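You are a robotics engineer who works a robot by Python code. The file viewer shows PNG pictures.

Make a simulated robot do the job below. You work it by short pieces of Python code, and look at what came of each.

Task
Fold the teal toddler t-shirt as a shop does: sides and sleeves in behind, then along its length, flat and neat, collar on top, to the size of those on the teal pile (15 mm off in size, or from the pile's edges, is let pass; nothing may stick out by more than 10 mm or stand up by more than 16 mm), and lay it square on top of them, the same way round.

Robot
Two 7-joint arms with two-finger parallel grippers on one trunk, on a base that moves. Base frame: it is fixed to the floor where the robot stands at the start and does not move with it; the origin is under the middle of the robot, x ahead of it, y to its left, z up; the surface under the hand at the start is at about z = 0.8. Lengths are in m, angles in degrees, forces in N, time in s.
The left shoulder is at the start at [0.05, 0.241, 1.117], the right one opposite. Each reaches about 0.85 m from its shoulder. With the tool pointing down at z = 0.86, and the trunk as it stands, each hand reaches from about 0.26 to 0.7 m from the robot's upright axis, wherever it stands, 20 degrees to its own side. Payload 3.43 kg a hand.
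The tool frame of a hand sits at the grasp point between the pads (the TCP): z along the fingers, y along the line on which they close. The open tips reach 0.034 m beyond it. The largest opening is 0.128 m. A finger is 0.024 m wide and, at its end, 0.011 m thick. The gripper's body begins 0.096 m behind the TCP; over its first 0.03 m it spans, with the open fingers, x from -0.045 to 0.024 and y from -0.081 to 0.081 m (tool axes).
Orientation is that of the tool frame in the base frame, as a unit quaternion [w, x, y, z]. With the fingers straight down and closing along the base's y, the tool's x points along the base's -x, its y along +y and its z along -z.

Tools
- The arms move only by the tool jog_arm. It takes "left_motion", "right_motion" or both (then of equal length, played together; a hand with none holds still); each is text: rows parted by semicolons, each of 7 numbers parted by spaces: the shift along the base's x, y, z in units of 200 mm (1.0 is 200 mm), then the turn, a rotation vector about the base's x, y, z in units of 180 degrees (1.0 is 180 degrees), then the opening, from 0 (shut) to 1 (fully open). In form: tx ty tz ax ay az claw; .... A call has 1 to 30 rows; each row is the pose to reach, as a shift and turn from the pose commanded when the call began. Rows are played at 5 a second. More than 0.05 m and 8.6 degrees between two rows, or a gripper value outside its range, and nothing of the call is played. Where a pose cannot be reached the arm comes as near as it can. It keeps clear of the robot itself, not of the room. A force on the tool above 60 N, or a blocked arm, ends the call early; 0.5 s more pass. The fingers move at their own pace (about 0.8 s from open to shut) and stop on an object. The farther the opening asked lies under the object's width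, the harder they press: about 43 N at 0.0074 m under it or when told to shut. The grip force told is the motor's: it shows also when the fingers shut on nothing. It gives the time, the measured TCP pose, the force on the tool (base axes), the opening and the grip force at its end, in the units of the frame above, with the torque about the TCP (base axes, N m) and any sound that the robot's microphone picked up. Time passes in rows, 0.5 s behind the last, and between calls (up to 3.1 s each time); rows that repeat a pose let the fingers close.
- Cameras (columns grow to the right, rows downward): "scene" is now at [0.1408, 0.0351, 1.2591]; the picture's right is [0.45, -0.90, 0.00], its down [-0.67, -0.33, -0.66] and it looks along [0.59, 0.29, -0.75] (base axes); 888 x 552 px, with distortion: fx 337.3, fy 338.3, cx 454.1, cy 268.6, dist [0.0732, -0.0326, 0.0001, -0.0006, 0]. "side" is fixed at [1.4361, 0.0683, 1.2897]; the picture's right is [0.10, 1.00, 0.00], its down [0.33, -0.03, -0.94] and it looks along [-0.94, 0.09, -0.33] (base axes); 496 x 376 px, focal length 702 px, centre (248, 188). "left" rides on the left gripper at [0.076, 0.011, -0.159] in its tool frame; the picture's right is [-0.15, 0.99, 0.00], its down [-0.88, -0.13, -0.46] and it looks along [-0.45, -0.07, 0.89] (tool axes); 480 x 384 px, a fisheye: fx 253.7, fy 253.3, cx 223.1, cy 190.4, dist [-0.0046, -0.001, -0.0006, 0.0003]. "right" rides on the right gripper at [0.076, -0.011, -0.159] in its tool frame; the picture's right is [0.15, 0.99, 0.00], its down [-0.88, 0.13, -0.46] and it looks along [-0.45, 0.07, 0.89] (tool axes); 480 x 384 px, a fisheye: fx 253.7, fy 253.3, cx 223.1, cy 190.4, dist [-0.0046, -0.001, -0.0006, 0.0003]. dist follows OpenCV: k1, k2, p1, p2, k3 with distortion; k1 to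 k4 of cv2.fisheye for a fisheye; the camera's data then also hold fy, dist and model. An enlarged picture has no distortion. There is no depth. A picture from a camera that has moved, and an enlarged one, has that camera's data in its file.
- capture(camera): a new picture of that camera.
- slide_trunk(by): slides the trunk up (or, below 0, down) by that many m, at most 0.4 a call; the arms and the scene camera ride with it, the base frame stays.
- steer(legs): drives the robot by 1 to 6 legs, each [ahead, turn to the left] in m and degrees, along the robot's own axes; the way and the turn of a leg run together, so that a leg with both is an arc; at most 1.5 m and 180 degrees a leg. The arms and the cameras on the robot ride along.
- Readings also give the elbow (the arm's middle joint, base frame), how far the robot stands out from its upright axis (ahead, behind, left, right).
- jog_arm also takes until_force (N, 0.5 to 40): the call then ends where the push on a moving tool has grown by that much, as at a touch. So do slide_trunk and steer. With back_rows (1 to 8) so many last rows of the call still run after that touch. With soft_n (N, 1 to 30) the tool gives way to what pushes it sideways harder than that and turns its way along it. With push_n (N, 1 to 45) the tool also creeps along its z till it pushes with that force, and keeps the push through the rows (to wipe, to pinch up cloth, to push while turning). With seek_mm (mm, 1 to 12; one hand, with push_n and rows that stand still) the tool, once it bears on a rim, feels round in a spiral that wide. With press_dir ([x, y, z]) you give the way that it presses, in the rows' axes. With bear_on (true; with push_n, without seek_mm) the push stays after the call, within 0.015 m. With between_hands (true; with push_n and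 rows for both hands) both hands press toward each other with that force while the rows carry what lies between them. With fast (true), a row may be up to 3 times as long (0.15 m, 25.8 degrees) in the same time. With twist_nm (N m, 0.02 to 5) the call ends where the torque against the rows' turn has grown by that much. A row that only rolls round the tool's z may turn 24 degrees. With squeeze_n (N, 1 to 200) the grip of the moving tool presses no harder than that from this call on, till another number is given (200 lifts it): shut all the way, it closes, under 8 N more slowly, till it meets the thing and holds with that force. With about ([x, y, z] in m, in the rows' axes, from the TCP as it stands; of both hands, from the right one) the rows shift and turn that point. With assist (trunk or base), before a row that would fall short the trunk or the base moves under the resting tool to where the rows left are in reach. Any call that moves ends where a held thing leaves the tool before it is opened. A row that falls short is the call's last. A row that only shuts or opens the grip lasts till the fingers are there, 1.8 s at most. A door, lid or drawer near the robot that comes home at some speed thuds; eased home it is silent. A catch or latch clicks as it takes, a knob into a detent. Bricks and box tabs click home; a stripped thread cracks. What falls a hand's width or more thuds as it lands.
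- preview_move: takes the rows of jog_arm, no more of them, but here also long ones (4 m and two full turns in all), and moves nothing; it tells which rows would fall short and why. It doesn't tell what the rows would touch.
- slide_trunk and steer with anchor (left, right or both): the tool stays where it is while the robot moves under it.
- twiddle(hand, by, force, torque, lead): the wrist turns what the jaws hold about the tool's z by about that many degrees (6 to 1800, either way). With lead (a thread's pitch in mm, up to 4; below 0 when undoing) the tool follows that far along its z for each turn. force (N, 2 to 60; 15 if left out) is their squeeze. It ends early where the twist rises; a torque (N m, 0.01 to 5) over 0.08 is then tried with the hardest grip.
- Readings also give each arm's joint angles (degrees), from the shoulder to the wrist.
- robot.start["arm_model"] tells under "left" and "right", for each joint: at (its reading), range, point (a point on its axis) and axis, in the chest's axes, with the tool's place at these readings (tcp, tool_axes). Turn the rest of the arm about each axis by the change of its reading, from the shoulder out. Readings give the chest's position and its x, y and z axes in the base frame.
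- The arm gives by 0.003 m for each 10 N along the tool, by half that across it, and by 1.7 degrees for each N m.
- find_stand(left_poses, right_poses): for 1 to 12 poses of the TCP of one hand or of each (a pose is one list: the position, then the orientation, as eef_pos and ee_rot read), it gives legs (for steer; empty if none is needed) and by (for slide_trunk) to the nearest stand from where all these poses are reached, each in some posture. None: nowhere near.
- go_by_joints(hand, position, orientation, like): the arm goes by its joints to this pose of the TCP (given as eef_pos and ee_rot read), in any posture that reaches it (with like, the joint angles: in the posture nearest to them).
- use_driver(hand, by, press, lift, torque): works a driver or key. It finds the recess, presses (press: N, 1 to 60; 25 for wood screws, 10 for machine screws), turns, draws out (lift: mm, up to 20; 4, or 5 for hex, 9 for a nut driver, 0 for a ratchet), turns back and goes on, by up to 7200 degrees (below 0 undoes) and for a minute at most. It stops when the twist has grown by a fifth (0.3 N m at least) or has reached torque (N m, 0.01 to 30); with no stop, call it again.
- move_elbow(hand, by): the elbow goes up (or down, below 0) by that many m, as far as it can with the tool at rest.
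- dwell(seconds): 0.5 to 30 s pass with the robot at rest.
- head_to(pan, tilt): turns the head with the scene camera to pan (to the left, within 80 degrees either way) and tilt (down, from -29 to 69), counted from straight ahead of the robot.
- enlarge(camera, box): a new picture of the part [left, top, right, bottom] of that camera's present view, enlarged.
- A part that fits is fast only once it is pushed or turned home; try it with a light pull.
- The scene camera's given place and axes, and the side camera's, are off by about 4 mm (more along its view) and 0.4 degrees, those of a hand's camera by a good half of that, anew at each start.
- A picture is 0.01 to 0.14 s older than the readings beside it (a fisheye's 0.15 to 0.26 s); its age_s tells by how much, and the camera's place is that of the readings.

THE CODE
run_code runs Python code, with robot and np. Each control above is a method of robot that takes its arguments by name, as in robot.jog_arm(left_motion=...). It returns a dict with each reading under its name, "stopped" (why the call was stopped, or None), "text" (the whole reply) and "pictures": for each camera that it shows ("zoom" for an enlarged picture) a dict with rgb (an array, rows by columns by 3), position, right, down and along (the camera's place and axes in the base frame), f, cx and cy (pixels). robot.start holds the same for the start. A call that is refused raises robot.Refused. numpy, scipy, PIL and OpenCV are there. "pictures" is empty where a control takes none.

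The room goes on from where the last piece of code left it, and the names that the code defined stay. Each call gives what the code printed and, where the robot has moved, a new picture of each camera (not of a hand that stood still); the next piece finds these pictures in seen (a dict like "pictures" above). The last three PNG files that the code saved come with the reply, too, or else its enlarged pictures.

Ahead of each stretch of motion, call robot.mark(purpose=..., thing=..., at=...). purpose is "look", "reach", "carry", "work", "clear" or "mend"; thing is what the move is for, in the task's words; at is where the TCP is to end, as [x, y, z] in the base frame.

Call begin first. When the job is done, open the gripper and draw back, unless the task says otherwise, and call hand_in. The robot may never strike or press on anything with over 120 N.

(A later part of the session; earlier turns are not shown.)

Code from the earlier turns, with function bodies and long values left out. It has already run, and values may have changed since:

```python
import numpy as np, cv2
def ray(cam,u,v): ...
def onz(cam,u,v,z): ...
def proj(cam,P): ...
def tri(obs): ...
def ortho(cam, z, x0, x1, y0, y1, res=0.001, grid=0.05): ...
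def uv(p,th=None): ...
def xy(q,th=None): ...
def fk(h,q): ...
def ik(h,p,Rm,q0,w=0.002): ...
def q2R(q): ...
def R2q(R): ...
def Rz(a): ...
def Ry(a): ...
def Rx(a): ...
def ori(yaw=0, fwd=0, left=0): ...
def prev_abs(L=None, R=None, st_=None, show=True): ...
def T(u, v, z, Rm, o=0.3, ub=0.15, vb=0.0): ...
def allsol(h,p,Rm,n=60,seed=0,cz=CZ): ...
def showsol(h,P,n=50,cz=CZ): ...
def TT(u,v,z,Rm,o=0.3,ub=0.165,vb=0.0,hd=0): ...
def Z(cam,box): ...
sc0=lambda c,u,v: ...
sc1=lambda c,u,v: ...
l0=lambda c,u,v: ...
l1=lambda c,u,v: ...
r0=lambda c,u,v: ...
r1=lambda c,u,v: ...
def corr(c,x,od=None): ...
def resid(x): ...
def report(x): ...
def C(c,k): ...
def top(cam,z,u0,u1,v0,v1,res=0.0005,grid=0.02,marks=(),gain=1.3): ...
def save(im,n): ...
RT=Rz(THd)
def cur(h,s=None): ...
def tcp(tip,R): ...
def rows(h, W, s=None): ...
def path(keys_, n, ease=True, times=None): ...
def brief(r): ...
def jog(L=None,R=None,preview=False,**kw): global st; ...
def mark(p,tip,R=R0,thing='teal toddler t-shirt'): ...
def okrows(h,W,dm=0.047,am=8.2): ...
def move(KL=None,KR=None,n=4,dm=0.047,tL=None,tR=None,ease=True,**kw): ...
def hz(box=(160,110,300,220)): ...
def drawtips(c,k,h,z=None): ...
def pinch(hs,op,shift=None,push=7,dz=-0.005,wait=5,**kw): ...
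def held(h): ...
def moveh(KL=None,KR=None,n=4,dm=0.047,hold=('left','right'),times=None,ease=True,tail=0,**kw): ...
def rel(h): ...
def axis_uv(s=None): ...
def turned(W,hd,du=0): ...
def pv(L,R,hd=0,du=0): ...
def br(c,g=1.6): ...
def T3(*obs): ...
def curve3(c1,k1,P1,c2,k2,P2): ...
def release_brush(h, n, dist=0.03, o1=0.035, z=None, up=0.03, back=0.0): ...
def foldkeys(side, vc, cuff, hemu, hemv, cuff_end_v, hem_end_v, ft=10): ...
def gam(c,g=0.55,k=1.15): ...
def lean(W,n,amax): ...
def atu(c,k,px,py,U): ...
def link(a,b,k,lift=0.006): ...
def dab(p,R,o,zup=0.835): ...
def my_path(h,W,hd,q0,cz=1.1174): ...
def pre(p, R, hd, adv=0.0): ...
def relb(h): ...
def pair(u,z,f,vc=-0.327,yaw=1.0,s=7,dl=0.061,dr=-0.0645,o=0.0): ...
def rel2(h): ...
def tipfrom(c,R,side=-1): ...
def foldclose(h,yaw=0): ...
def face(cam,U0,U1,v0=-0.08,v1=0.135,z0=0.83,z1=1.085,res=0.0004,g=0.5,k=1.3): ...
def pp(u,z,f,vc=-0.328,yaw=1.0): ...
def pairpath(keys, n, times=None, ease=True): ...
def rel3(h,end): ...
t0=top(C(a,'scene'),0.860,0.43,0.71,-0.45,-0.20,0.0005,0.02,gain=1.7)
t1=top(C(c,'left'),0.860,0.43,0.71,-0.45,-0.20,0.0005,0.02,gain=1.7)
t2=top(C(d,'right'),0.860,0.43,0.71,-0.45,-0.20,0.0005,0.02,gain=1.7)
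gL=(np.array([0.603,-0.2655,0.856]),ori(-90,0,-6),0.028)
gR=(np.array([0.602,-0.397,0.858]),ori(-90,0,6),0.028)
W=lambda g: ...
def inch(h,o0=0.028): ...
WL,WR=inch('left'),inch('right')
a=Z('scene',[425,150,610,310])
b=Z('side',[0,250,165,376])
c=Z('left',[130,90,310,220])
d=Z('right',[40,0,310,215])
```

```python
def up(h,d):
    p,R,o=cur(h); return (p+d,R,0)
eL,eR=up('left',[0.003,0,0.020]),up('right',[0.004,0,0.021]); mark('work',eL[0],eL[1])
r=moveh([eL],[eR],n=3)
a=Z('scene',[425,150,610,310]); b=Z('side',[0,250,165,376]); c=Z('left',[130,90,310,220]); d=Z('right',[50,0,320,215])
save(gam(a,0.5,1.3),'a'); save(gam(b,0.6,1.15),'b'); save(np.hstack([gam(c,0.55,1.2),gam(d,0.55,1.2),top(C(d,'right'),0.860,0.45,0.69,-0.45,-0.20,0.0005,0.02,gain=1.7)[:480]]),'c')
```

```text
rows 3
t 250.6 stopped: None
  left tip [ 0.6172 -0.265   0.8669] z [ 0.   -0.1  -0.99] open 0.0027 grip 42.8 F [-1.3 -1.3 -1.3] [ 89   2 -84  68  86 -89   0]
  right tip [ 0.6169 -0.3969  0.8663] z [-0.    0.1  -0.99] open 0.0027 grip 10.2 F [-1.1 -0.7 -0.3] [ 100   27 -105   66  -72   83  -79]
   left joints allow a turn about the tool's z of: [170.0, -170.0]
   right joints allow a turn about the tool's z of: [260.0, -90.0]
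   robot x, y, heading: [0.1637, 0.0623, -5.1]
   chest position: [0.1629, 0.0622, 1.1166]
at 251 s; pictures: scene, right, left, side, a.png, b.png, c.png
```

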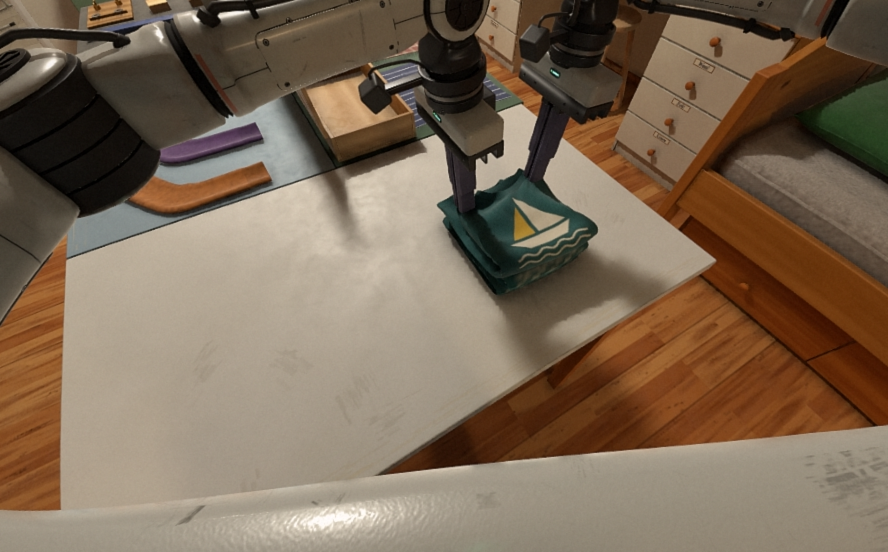

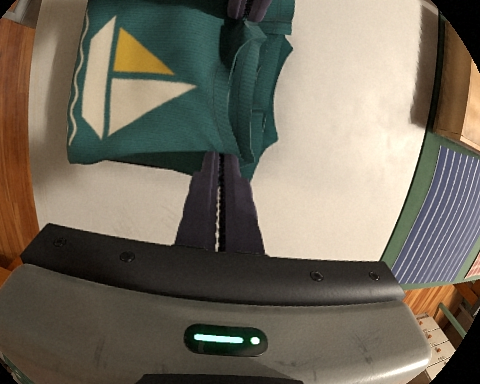

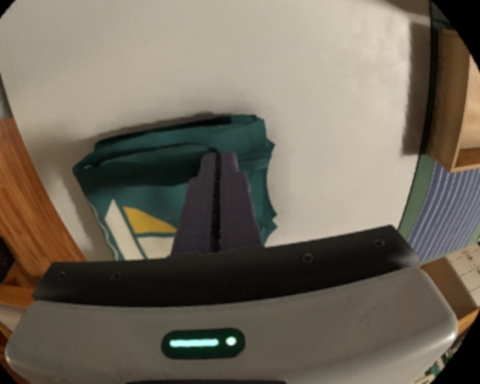

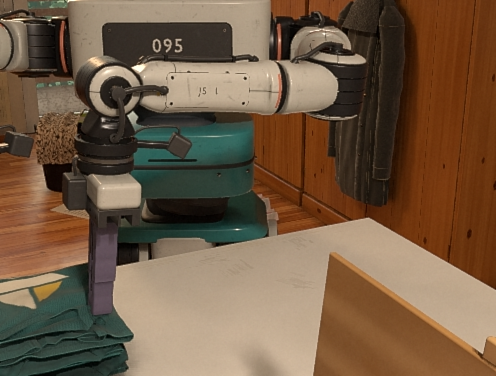

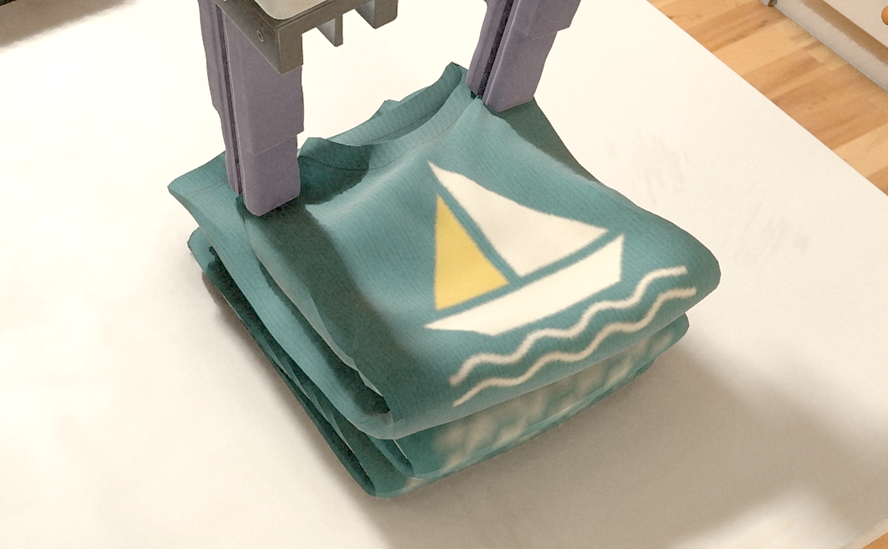

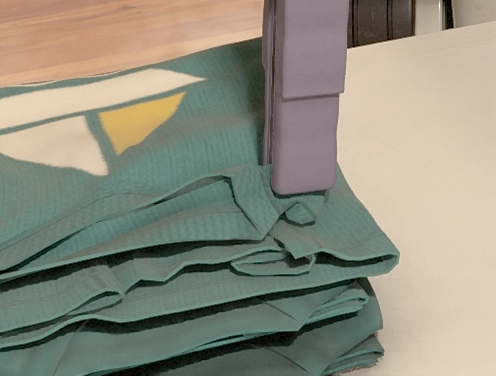

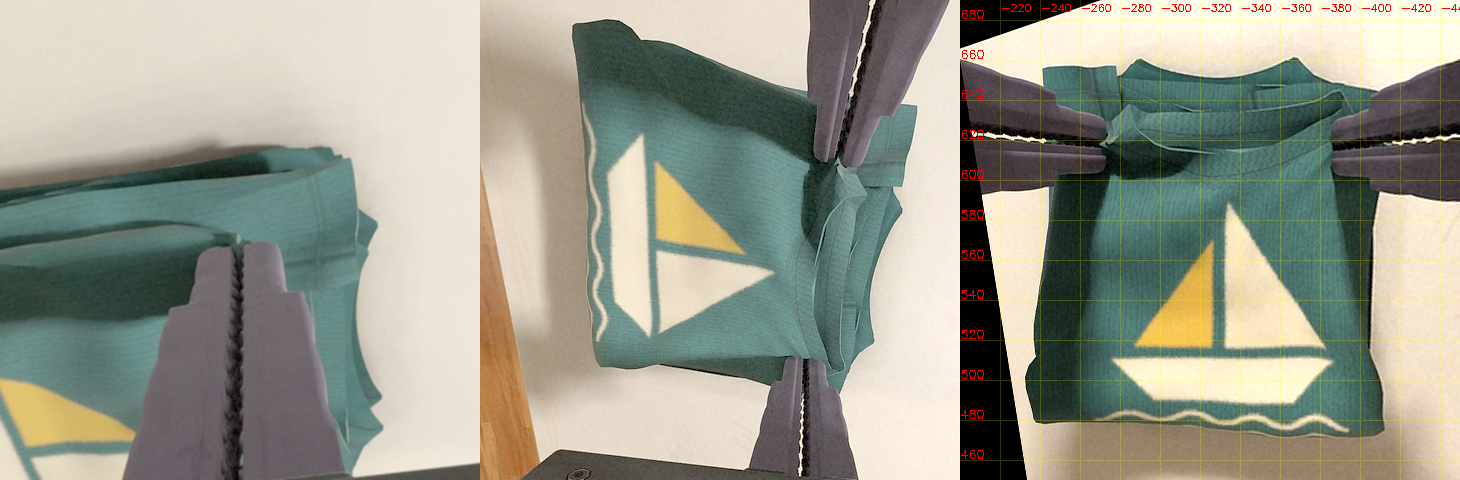

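```python
def rel4(h,end):
    p,R,o=cur(h); p=p.copy(); z=0.858
    P=lambda du,zz:np.array([p[0]+du,p[1],zz])
    W=[(P(0,0.864),R,0.013),(P(0.002,0.860),R,0.020),(P(0.007,z),R,0.027),(P(0.012,z),R,0.034),(P(0.016,z+0.001),R,0.036),(P(0.019,z+0.008),R,0.036),(P(0.020,z+0.024),R,0.036)]
    W+=path([W[-1],(P(0.005,0.905),R,0.036),end],5,False)
    return W+[W[-1]]
eL,eR=pair(0.53,0.915,0,vc=-0.329,yaw=0,dl=0.0625,dr=-0.0625,o=0.034)
WL,WR=rel4('left',eL),rel4('right',eR)
print(okrows('left',WL),okrows('right',WR)); t=jog(WL,WR,preview=True)
if 'every row' in t['text']:
    mark('clear',eL[0],eL[1]); r=jog(WL,WR)
    a=Z('scene',[425,150,610,310]); b=Z('side',[0,250,165,376]); c=Z('left',[130,70,350,270]); d=Z('right',[130,0,360,200])
    save(gam(a,0.5,1.3),'a'); save(gam(b,0.6,1.15),'b'); save(np.hstack([gam(c,0.55,1.2),gam(d,0.55,1.2),top(C(d,'right'),0.858,0.45,0.69,-0.45,-0.20,0.0005,0.02,gain=1.7)[:480]]),'c')
```

```text
True True
preview: every row is in reach
t 254.0 stopped: None
  left tip [ 0.5298 -0.2661  0.9145] z [-0.01 -0.12 -0.99] open 0.0342 grip 0.1 F [-0.7  0.6  0.2] [ 92   1 -81  82  90 -92  16]
  right tip [ 0.5303 -0.3915  0.9149] z [ 0.    0.12 -0.99] open 0.0339 grip 0.0 F [ 0.7 -1.1 -1.1] [ 108   43 -104   91  -70   86  -69]
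   left joints allow a turn about the tool's z of: [180.0, -150.0]
   right joints allow a turn about the tool's z of: [250.0, -100.0]
   robot x, y, heading: [0.1637, 0.0623, -5.1]
   chest position: [0.1629, 0.0623, 1.1175]
at 254 s; pictures: scene, right, left, side, a.png, b.png, c.png
```

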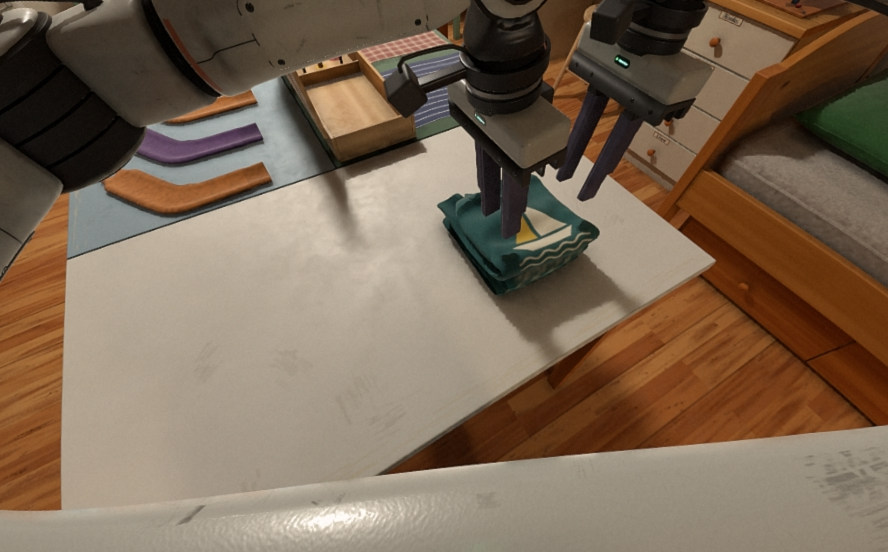

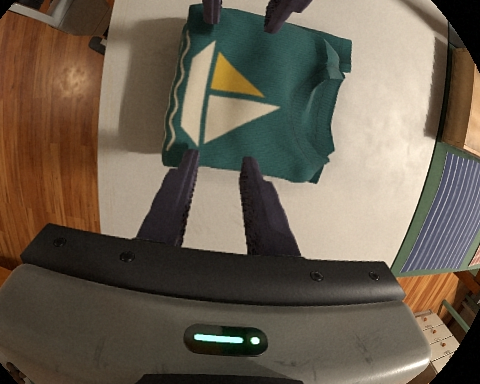

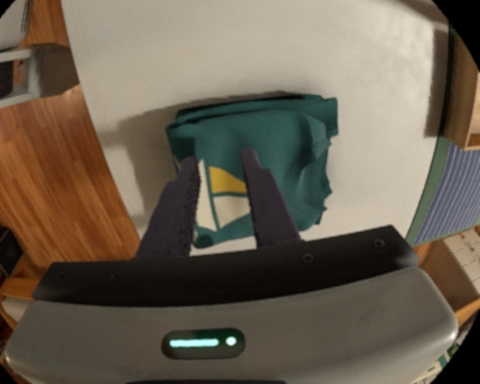

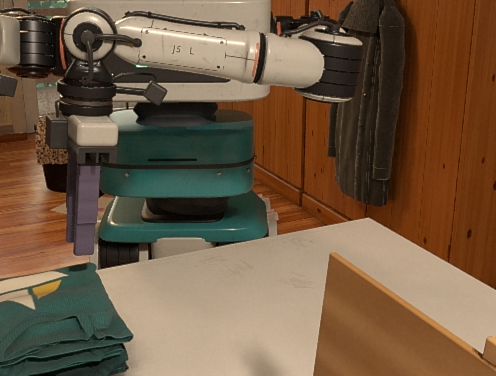

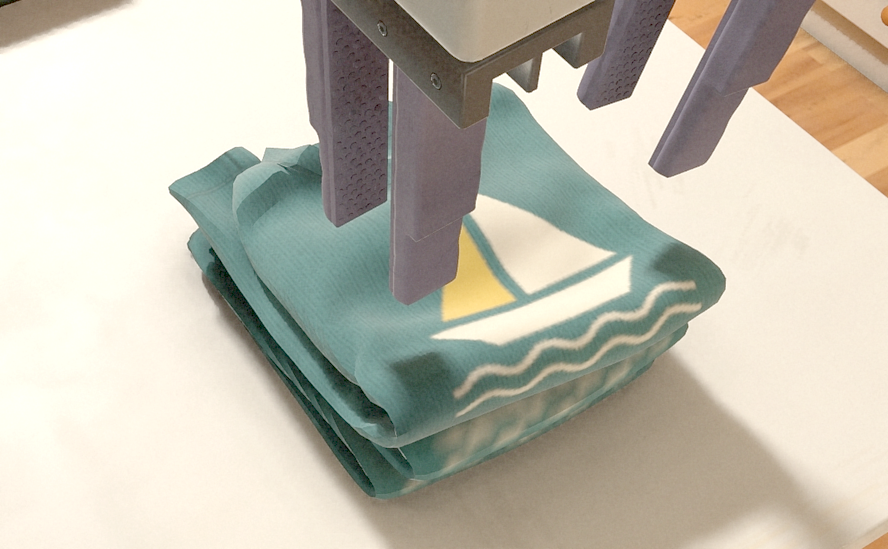

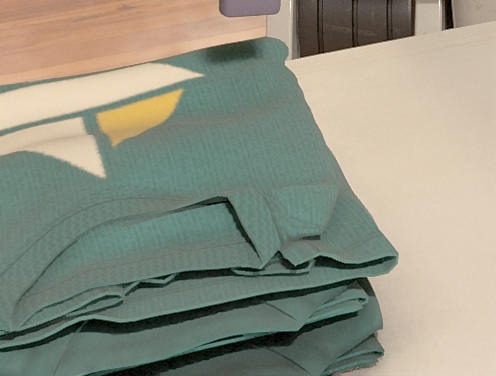

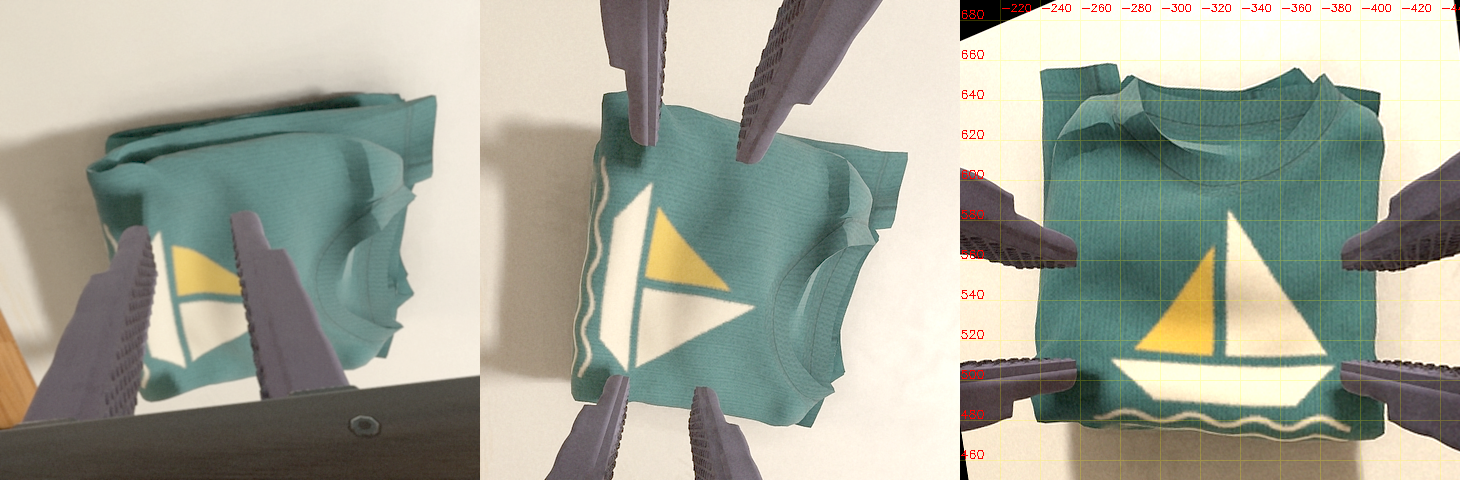

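```python
from scipy import ndimage as ndi
def rect(cam,z,u0,u1,v0,v1,res):
    us=np.arange(u1,u0,-res); vs=np.arange(v1,v0,-res); U,V=np.meshgrid(us,vs,indexing='ij')
    q=proj(cam,np.stack([U.ravel(),V.ravel(),np.full(U.size,z)],1)@RT.T).astype(np.float32)
    mx,my=q[:,0].reshape(U.shape),q[:,1].reshape(U.shape); H,Wd=cam['rgb'].shape[:2]
    im=cv2.remap(cam['rgb'],mx,my,cv2.INTER_LINEAR).astype(np.float32)
    ok=(mx>0)&(mx<Wd-1)&(my>0)&(my<H-1)&~((im[...,2]>im[...,1]*1.03)&(im[...,0]>im[...,1]*0.9))
    return np.log(im[...,1]+im[...,0]*0.5+8),ndi.binary_erosion(ok,iterations=2)
def sweep(cams,box=(0.45,0.69,-0.43,-0.22),res=0.001,zs=np.arange(0.828,0.895,0.0015),win=5):
    S=[]
    for z in zs:
        R_=[rect(c_,z,*box,res) for c_ in cams]; F=[]
        for g,ok in R_:
            w=ok.astype(np.float32); m=cv2.GaussianBlur(g*w,(0,0),5)/(cv2.GaussianBlur(w,(0,0),5)+1e-6)
            F.append((cv2.GaussianBlur((g-m)*w,(0,0),0.9),w))
        s=0;n=0
        for i in range(len(F)):
            for j in range(i):
                w=F[i][1]*F[j][1]; G=lambda x:cv2.GaussianBlur(x*w,(0,0),win)
                cw=cv2.GaussianBlur(w,(0,0),win)
                s=s+cw*G(F[i][0]*F[j][0])/np.sqrt(G(F[i][0]**2)*G(F[j][0]**2)+1e-10); n=n+cw
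        S.append(s/(n+0.3))
    S=np.array(S); k=S.argmax(0); return zs[k],S.max(0)
def showh(Zm,Q,box=(0.45,0.69,-0.43,-0.22),th=0.4):
    im=cv2.applyColorMap(np.clip((Zm-0.835)/0.05*255,0,255).astype(np.uint8),cv2.COLORMAP_JET)[...,::-1].copy(); im[Q<th]=128
    im=cv2.resize(im,None,fx=2.4,fy=2.4,interpolation=cv2.INTER_NEAREST)
    for u in np.arange(0.47,0.68,0.02):
        for v in np.arange(-0.41,-0.23,0.02):
            i,j=int((box[1]-u)*1000),int((box[3]-v)*1000); q=Q[i-3:i+4,j-3:j+4]>th
            if q.sum()>10: cv2.putText(im,'%d'%round(np.median(Zm[i-3:i+4,j-3:j+4][q])*1000-800),(int(j*2.4)-9,int(i*2.4)+4),0,0.42,(0,0,0),1)
        cv2.putText(im,'%d'%round(u*1000),(0,int((box[1]-u)*2400)+4),0,0.38,(255,255,255),1)
    for v in np.arange(-0.41,-0.23,0.02): cv2.putText(im,'%d'%round(v*1000),(int((box[3]-v)*2400)-16,10),0,0.35,(255,255,255),1)
    return im
Zm,Q=sweep([C(a,'scene'),C(c,'left'),C(d,'right'),C(b,'side')])
t=top(C(d,'right'),0.862,0.45,0.69,-0.43,-0.22,0.001/2.4,0.02,gain=1.7); h=showh(Zm,Q); n=min(t.shape[0],h.shape[0])
save(np.hstack([t[:n],h[:n]]),'a')
```

```text
at 254 s; pictures: a.png
```

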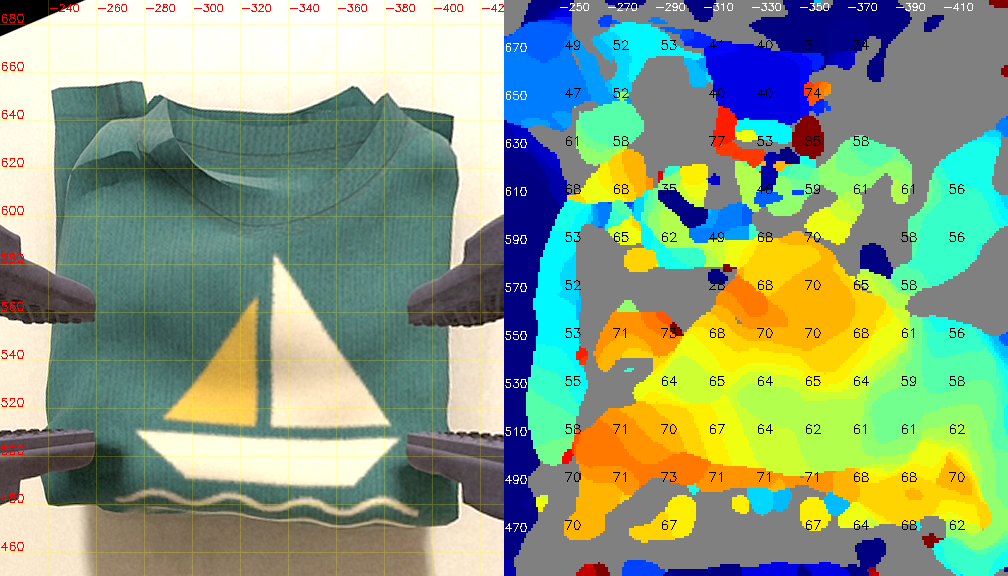

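```python
gL=(np.array([0.518,-0.257,0.860]),ori(-90,5,-5),0.057); gR=(np.array([0.513,-0.402,0.860]),ori(-90,5,4),0.057)
mark('work',gL[0],gL[1])
r=moveh([(gL[0]+[0.001,0,0.022],gL[1],0.057),gL],[(gR[0]+[0.001,0,0.022],gR[1],0.057),gR],n=6,hold=())
W=lambda g:[(g[0]+[0,0,-0.009],g[1],g[2])]*5
r=jog(W(gL),W(gR),push_n=8,press_dir=[0,0,-1])
a=Z('scene',[425,150,610,310]); b=Z('side',[0,250,165,376]); c=Z('left',[130,70,400,260]); d=Z('right',[130,0,400,220])
save(gam(a,0.5,1.3),'a'); save(gam(b,0.6,1.15),'b'); save(np.hstack([gam(c,0.55,1.2),gam(d,0.55,1.2)]),'c')
```

```text
rows 6
t 255.6 stopped: None
  left tip [ 0.5179 -0.2574  0.8602] z [ 0.09 -0.09 -0.99] open 0.0573 grip 0.4 F [-0.4  0.1  0. ] [ 89   0 -87  88  82 -90  23]
  right tip [ 0.5129 -0.4018  0.8599] z [ 0.08  0.07 -0.99] open 0.0570 grip 0.1 F [-0.1  0.5  0.2] [ 104   50 -107  102  -80   76  -66]
   left joints allow a turn about the tool's z of: [190.0, -150.0]
   right joints allow a turn about the tool's z of: [240.0, -100.0]
   robot x, y, heading: [0.1637, 0.0623, -5.1]
   chest position: [0.1629, 0.0623, 1.1176]
t 256.8 stopped: None
  left tip [ 0.5154 -0.2571  0.8499] z [ 0.07 -0.09 -0.99] open 0.0573 grip 0.2 F [-1.5  1.6  8.3] [ 88   0 -88  87  82 -89  22]
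  right tip [ 0.5099 -0.4018  0.849 ] z [ 0.08  0.07 -0.99] open 0.0576 grip 2.2 F [-5.9 -1.1  7.2] [ 103   50 -107  102  -82   76  -66]
   left joints allow a turn about the tool's z of: [190.0, -150.0]
   right joints allow a turn about the tool's z of: [240.0, -100.0]
   robot x, y, heading: [0.1636, 0.0623, -5.1]
   chest position: [0.1612, 0.0626, 1.1176]
at 257 s; pictures: scene, right, left, side, a.png, b.png, c.png
```

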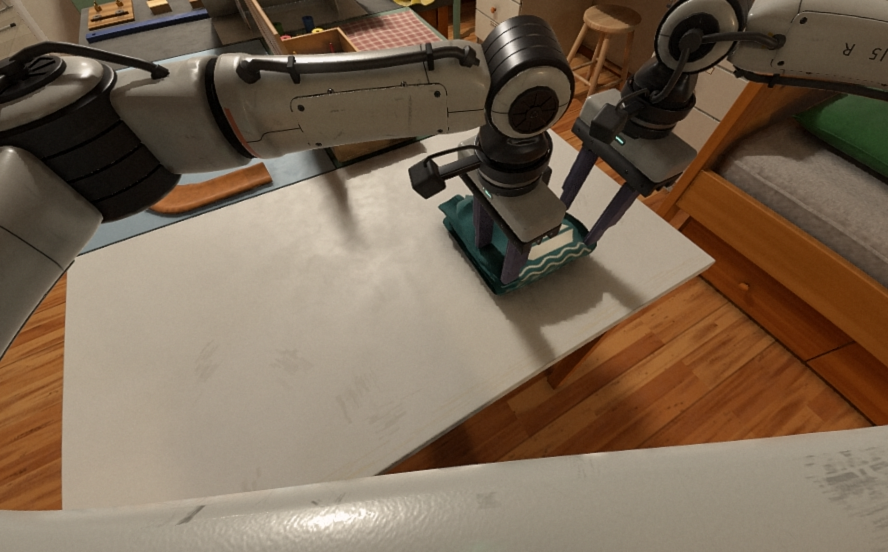

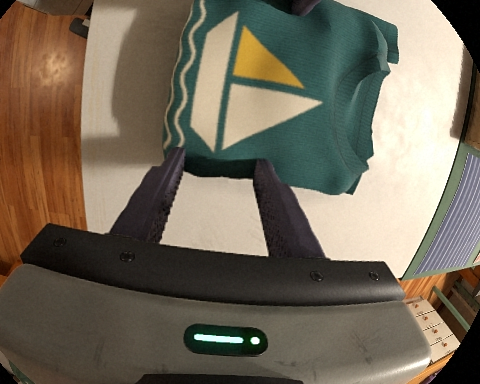

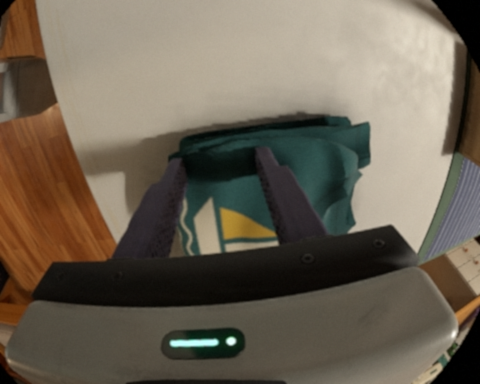

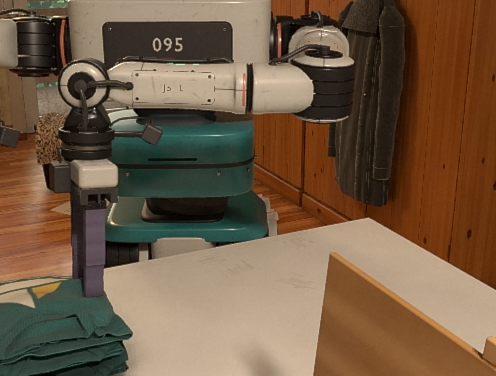

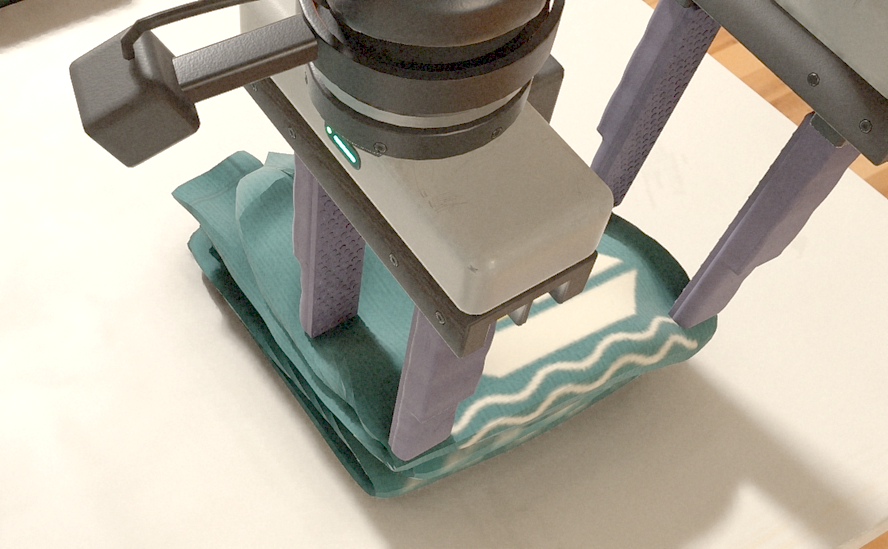

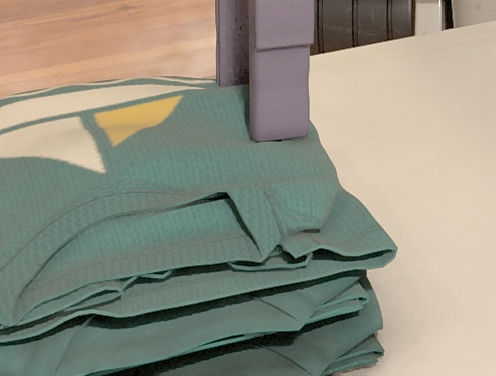

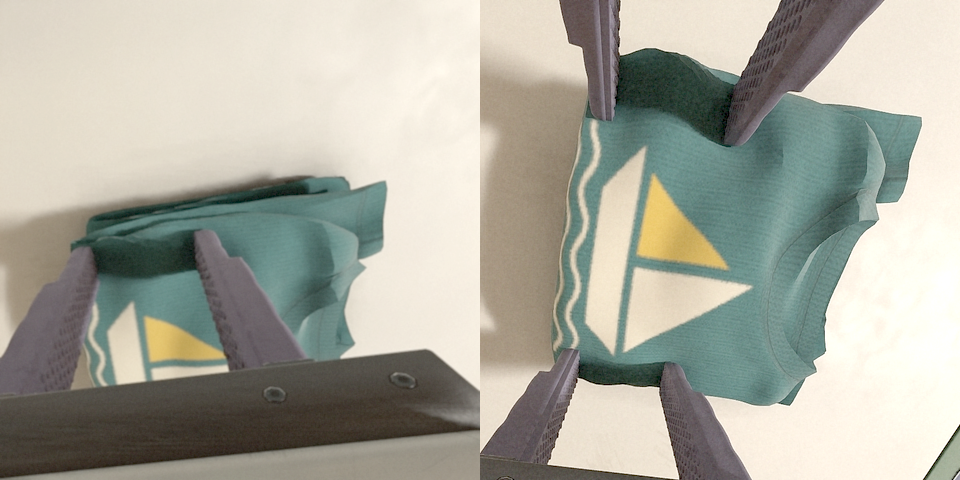

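```python
pl,Rl,ol=cur('left'); pr,Rr_,or_=cur('right')
gL=(np.array([0.5905,-0.270,0.857]),ori(-90,-2,-6.5),0.030); gR=(np.array([0.589,-0.396,0.857]),ori(-90,-2,6.5),0.030)
mark('work',gL[0],gL[1])
K=lambda p,R,g:[(p+[0.002,0,0.022],R,0.057),((p+g[0])/2*[1,1,0]+[0,0,0.888],g[1],0.04),(g[0]+[-0.002,0,0.022],g[1],0.03),g]
r=moveh(K(pl,Rl,gL),K(pr,Rr_,gR),n=8,hold=())
def iron(g,o1=0.066,k=6):
    p=g[0]+[0,0,-0.007]; W=[(p,g[1],g[2])]*3
    for i in range(1,k+2):
        W.append((p+[(o1-g[2])/2*max(0,i-1)/k,0,0],g[1],g[2]+(o1-g[2])*min(i,k)/k))
    return W
r=jog(iron(gL),iron(gR),push_n=6,press_dir=[0,0,-1])
a=Z('scene',[425,150,610,310]); b=Z('side',[0,250,165,376]); c=Z('left',[60,70,330,260]); d=Z('right',[50,0,330,220])
save(gam(a,0.5,1.3),'a'); save(gam(b,0.6,1.15),'b'); save(np.hstack([gam(c,0.55,1.2),gam(d,0.55,1.2),top(C(d,'right'),0.854,0.45,0.69,-0.45,-0.20,0.0005,0.02,gain=1.7)[:480]]),'c')
```

```text
rows 8
t 259.4 stopped: None
  left tip [ 0.5934 -0.2698  0.8536] z [-0.02 -0.11 -0.99] open 0.0300 grip 0.1 F [-0.1  0.3  1.3] [ 86   1 -83  70  85 -89   3]
  right tip [ 0.5919 -0.396   0.8527] z [-0.02  0.11 -0.99] open 0.0300 grip 0.0 F [-1.3 -1.   2.8] [  98   31 -104   72  -74   83  -76]
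   left joints allow a turn about the tool's z of: [170.0, -170.0]
   right joints allow a turn about the tool's z of: [260.0, -90.0]
   robot x, y, heading: [0.1637, 0.0623, -5.1]
   chest position: [0.1628, 0.0623, 1.1176]
t 262.2 stopped: None
  left tip [ 0.6066 -0.2701  0.8489] z [-0.04 -0.12 -0.99] open 0.0657 grip 0.4 F [-1.7 -0.2  4.3] [ 85   2 -83  67  85 -88   0]
  right tip [ 0.606  -0.3963  0.8476] z [-0.04  0.12 -0.99] open 0.0660 grip 0.1 F [-4.3 -0.6  3.9] [  97   28 -103   66  -73   84  -79]
   left joints allow a turn about the tool's z of: [170.0, -170.0]
   right joints allow a turn about the tool's z of: [260.0, -90.0]
   robot x, y, heading: [0.1636, 0.0623, -5.1]
   chest position: [0.1619, 0.0623, 1.1176]
at 262 s; pictures: scene, right, left, side, a.png, b.png, c.png
```

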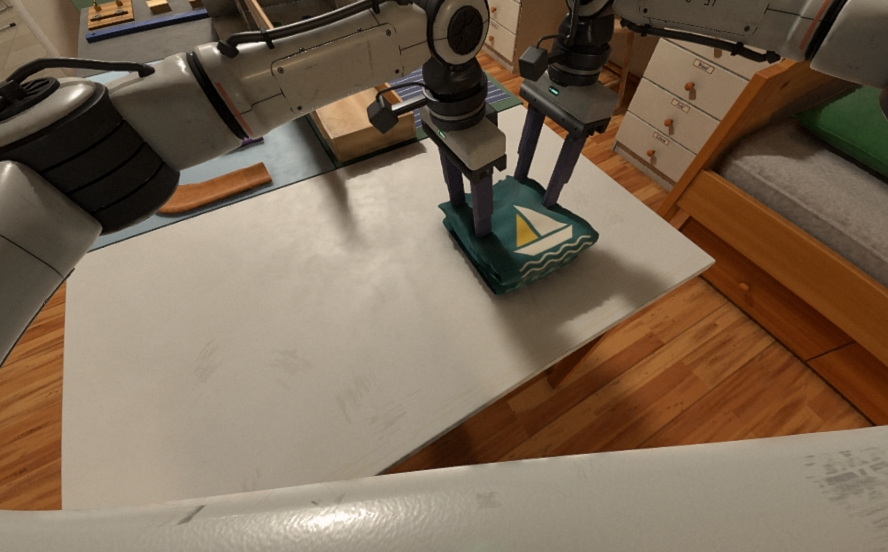

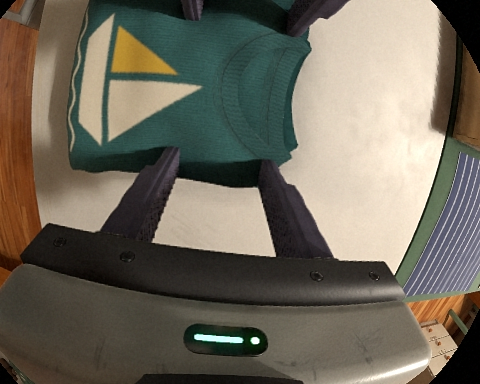

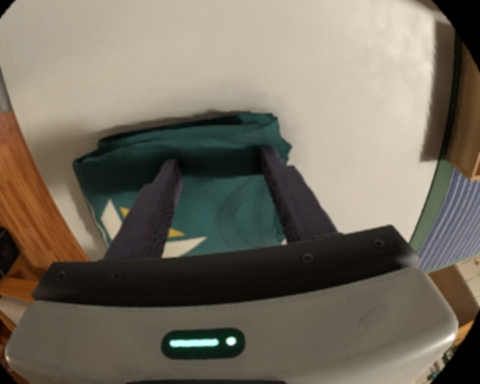

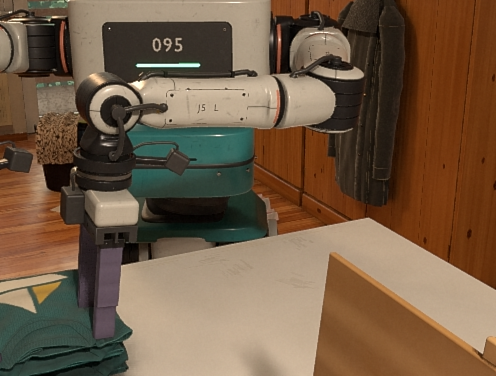

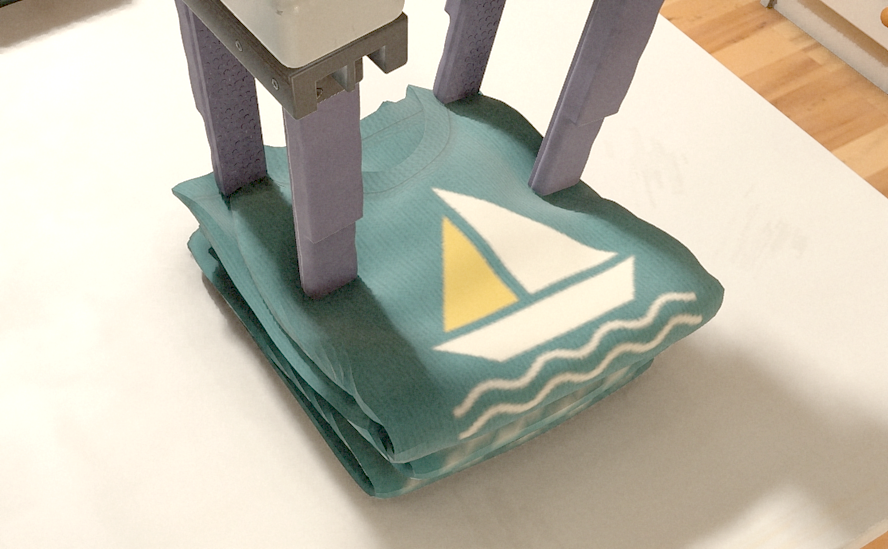

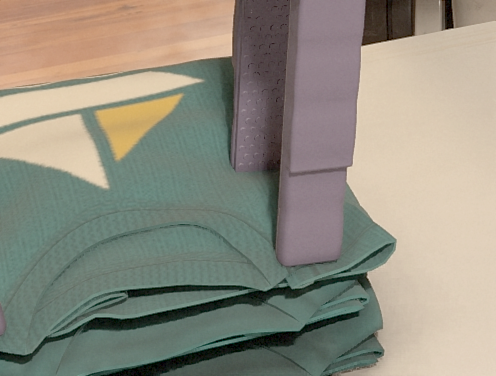

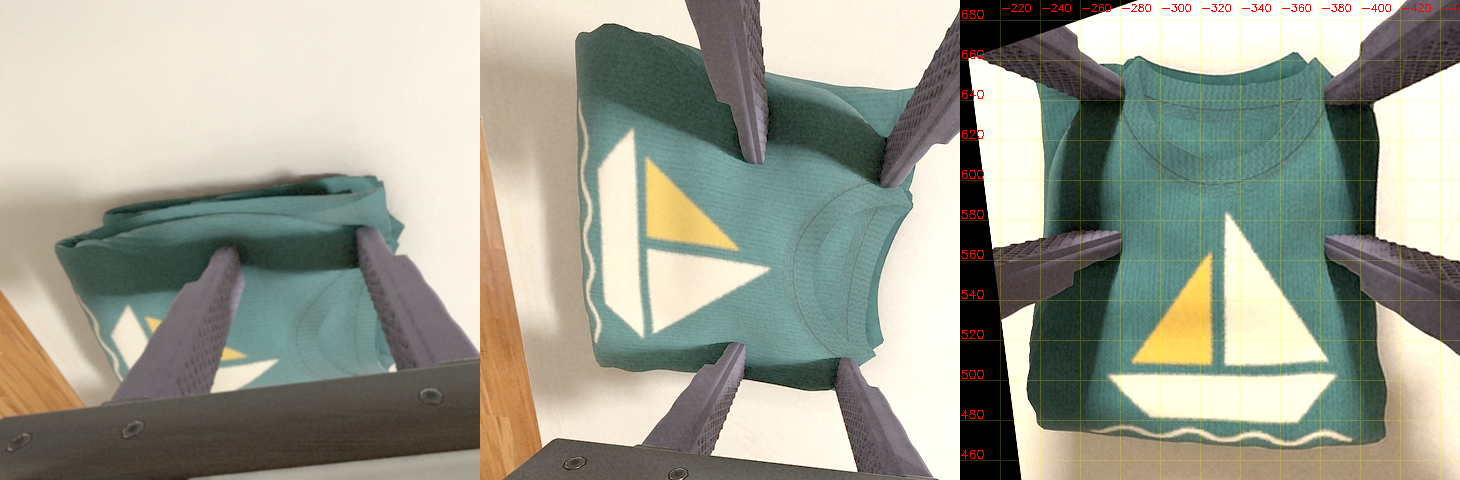

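```python
pl,Rl,ol=cur('left'); pr,Rr_,or_=cur('right')
eL=(np.array([0.530,-0.275,0.925]),ori(-90,3,-5),0.06); eR=(np.array([0.530,-0.415,0.925]),ori(-90,3,5),0.06)
mark('clear',eL[0],eL[1])
r=moveh([(pl+[0.002,0,0.028],Rl,0.066),(pl+[-0.025,-0.002,0.06],Rl,0.064),eL],[(pr+[0.002,0,0.028],Rr_,0.066),(pr+[-0.025,-0.005,0.06],Rr_,0.064),eR],n=7,hold=())
a=Z('scene',[425,150,610,310]); b=Z('side',[0,250,165,376]); c=Z('left',[130,60,350,260]); d=Z('right',[130,-10+10,360,190])
Zm,Q=sweep([C(a,'scene'),C(c,'left'),C(d,'right'),C(b,'side')])
t=top(C(d,'right'),0.856,0.45,0.69,-0.43,-0.22,0.001/2.4,0.02,gain=1.7); h=showh(Zm,Q); n=min(t.shape[0],h.shape[0])
save(gam(a,0.5,1.3),'a'); save(np.hstack([gam(c,0.55,1.2),gam(d,0.55,1.2)]),'b'); save(np.hstack([t[:n],h[:n]]),'c')
```

```text
rows 7
t 264.2 stopped: None
  left tip [ 0.5321 -0.2746  0.922 ] z [ 0.05 -0.09 -0.99] open 0.0597 grip 0.1 F [ 0.9  1.  -0.2] [ 94  -3 -81  78  87 -96  16]
  right tip [ 0.5311 -0.4147  0.9232] z [ 0.06  0.09 -0.99] open 0.0600 grip 0.0 F [-0.3  0.5  0.1] [ 107   47 -100   92  -75   86  -70]
   left joints allow a turn about the tool's z of: [180.0, -150.0]
   right joints allow a turn about the tool's z of: [250.0, -100.0]
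   robot x, y, heading: [0.1637, 0.0623, -5.1]
   chest position: [0.1629, 0.0623, 1.118]
at 264 s; pictures: scene, right, left, side, a.png, b.png, c.png
```

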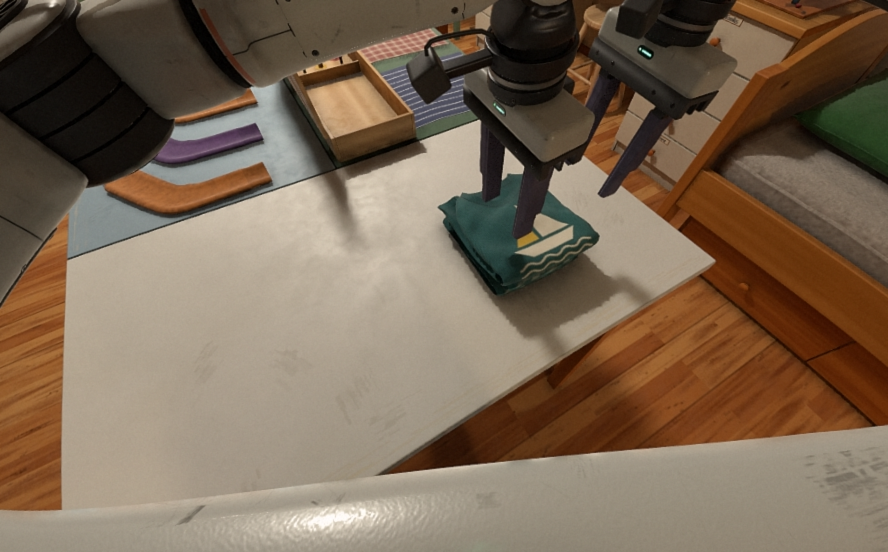

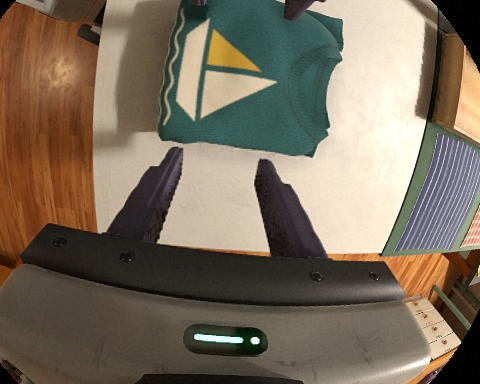

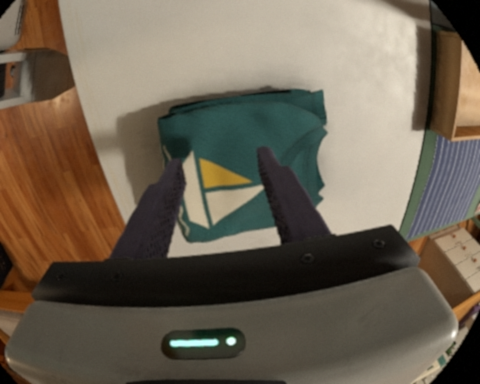

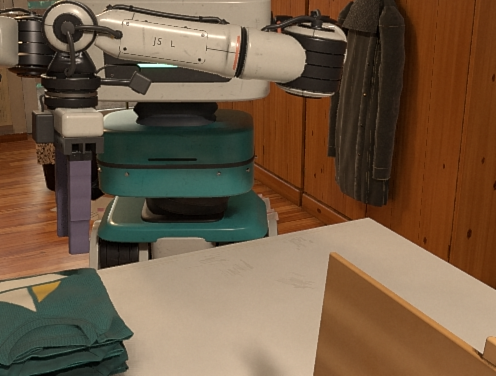

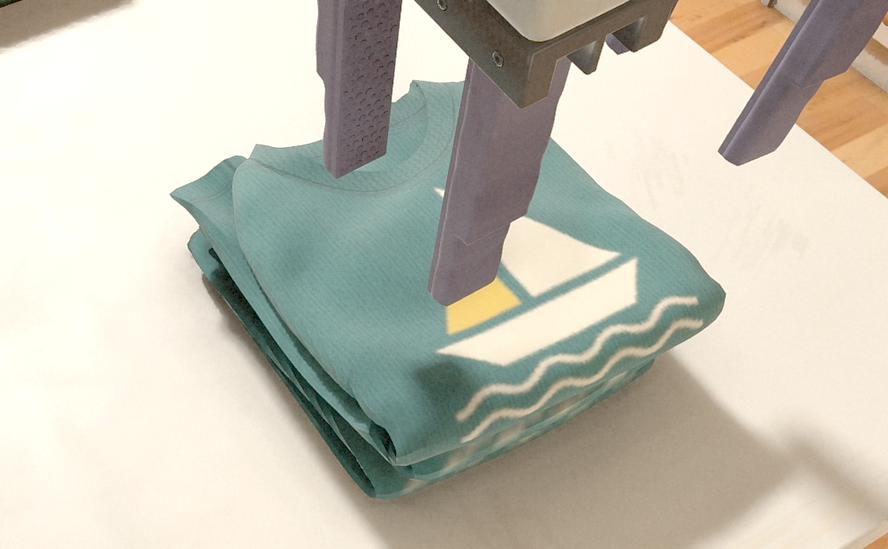

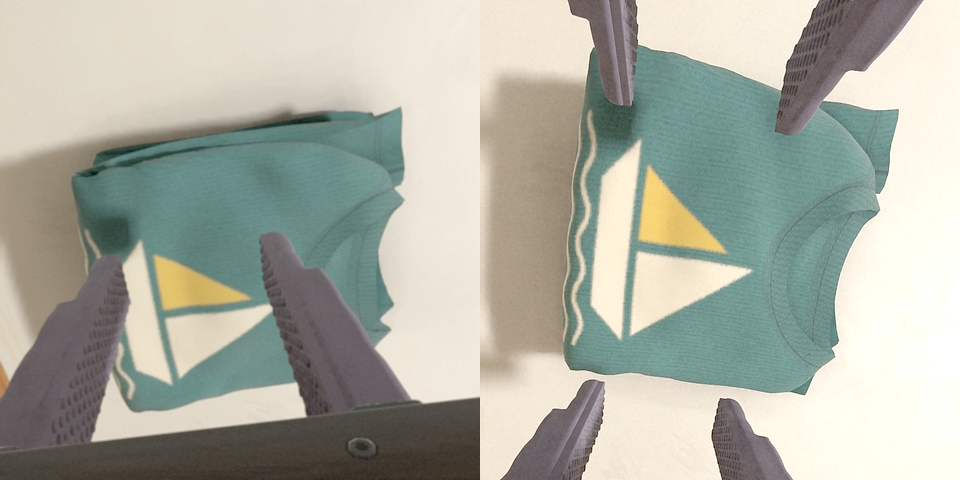

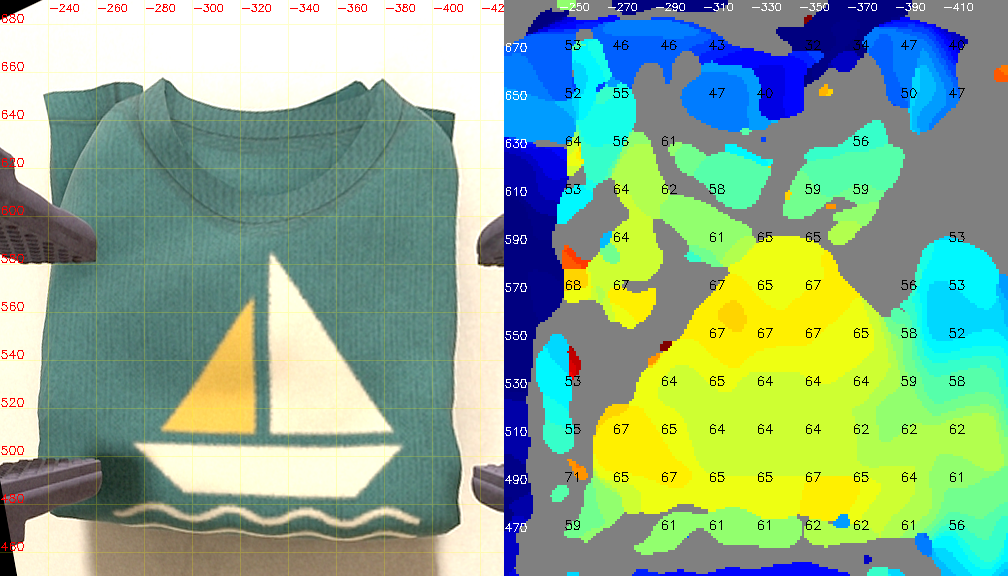

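```python
gL=(np.array([0.520,-0.284,0.860]),ori(-90,3,0),0.060)
eR=(np.array([0.470,-0.530,0.975]),ori(-95,5,3),0.08)
WL=path([cur('left'),(gL[0]+[0.001,0,0.025],gL[1],0.06),gL],7); WR=path([cur('right'),(np.array([0.505,-0.47,0.955]),ori(-92,4,5),0.07),eR],7)
print(okrows('left',WL),okrows('right',WR))
t=jog(WL+[(np.array([0.52,-0.36,0.85]),gL[1],0.06)],WR+[WR[-1]],preview=True)
if 'every row' in t['text']:
    mark('work',gL[0],gL[1]); r=jog(WL,WR)
    r=jog([(gL[0]+[0,0,-0.009],gL[1],0.06)]*5,None,push_n=8,press_dir=[0,0,-1])
    a=Z('scene',[425,150,610,310]); b=Z('side',[0,250,165,376])
    save(gam(a,0.5,1.3),'a'); save(gam(b,0.6,1.15),'b')
```

```text
True True
preview: left hand would fall short: row 8 (row 8: the arm would meet the robot's body; short by 0.039 m and 0.0 degrees; no clear posture reaches the last pose from here; it does with the tool turned by [-14.0, -5.0, -1.0] degrees about the base axes; with assist the robot looks for a place from which the rows are in reach)
at 264 s; pictures: scene, side
```

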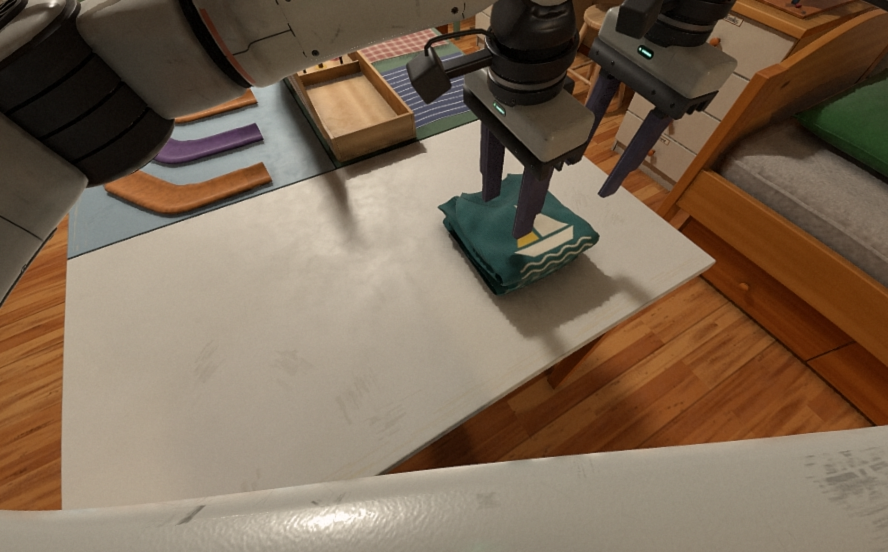

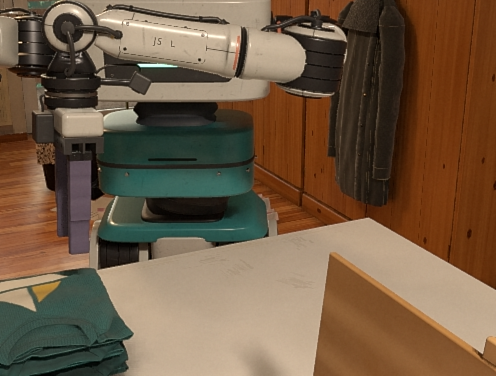

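```python
gR=(np.array([0.518,-0.364,0.860]),ori(-90,3,0),0.060)
eL=(np.array([0.520,-0.060,0.975]),ori(-98,3,-3),0.08)
WL=path([cur('left'),(np.array([0.528,-0.19,0.955]),ori(-93,3,-5),0.07),eL],9)
WR=path([cur('right'),(np.array([0.522,-0.385,0.905]),ori(-90,3,3),0.06),(gR[0]+[0.001,0,0.022],gR[1],0.06),gR],9,times=[0,0.5,0.75,1])
print(okrows('left',WL),okrows('right',WR))
t=jog(WL+[WL[-1]],WR+[(np.array([0.52,-0.283,0.85]),gR[1],0.06)],preview=True)
if 'every row' in t['text']:
    mark('work',gR[0],gR[1]); r=jog(WL,WR)
    r=jog(None,[(gR[0]+[0,0,-0.009],gR[1],0.06)]*5,push_n=8,press_dir=[0,0,-1])
    a=Z('scene',[425,150,610,310]); b=Z('side',[0,250,165,376])
    save(gam(a,0.5,1.3),'a'); save(gam(b,0.6,1.15),'b')
```

```text
True True
preview: every row is in reach
t 266.5 stopped: None
  left tip [ 0.5199 -0.0604  0.9749] z [ 0.05 -0.05 -1.  ] open 0.0795 grip 0.1 F [-0.7 -1.1 -0.6] [ 102   32  -76  121  106 -100   18]
  right tip [ 0.5182 -0.3642  0.8596] z [ 0.04  0.   -1.  ] open 0.0600 grip 0.1 F [-2.  -1.4  1.7] [ 104   43 -106  104  -83   80  -56]
   left joints allow a turn about the tool's z of: [190.0, -160.0]
   right joints allow a turn about the tool's z of: [230.0, -110.0]
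   robot x, y, heading: [0.1637, 0.0623, -5.1]
   chest position: [0.1629, 0.0622, 1.1166]
t 267.6 stopped: None
  left tip [ 0.5197 -0.0603  0.9751] z [ 0.05 -0.05 -1.  ] open 0.0795 grip 0.0 F [-0.7 -1.2 -0.7] [ 102   32  -76  121  106 -100   18]
  right tip [ 0.5182 -0.3638  0.8508] z [ 0.05 -0.   -1.  ] open 0.0600 grip 0.0 F [-2.8 -2.1  5.4] [ 103   43 -106  104  -84   78  -55]
   right joints allow a turn about the tool's z of: [230.0, -110.0]
   robot x, y, heading: [0.1637, 0.0623, -5.1]
   chest position: [0.1625, 0.0624, 1.1167]
at 268 s; pictures: scene, right, left, side, a.png, b.png
```

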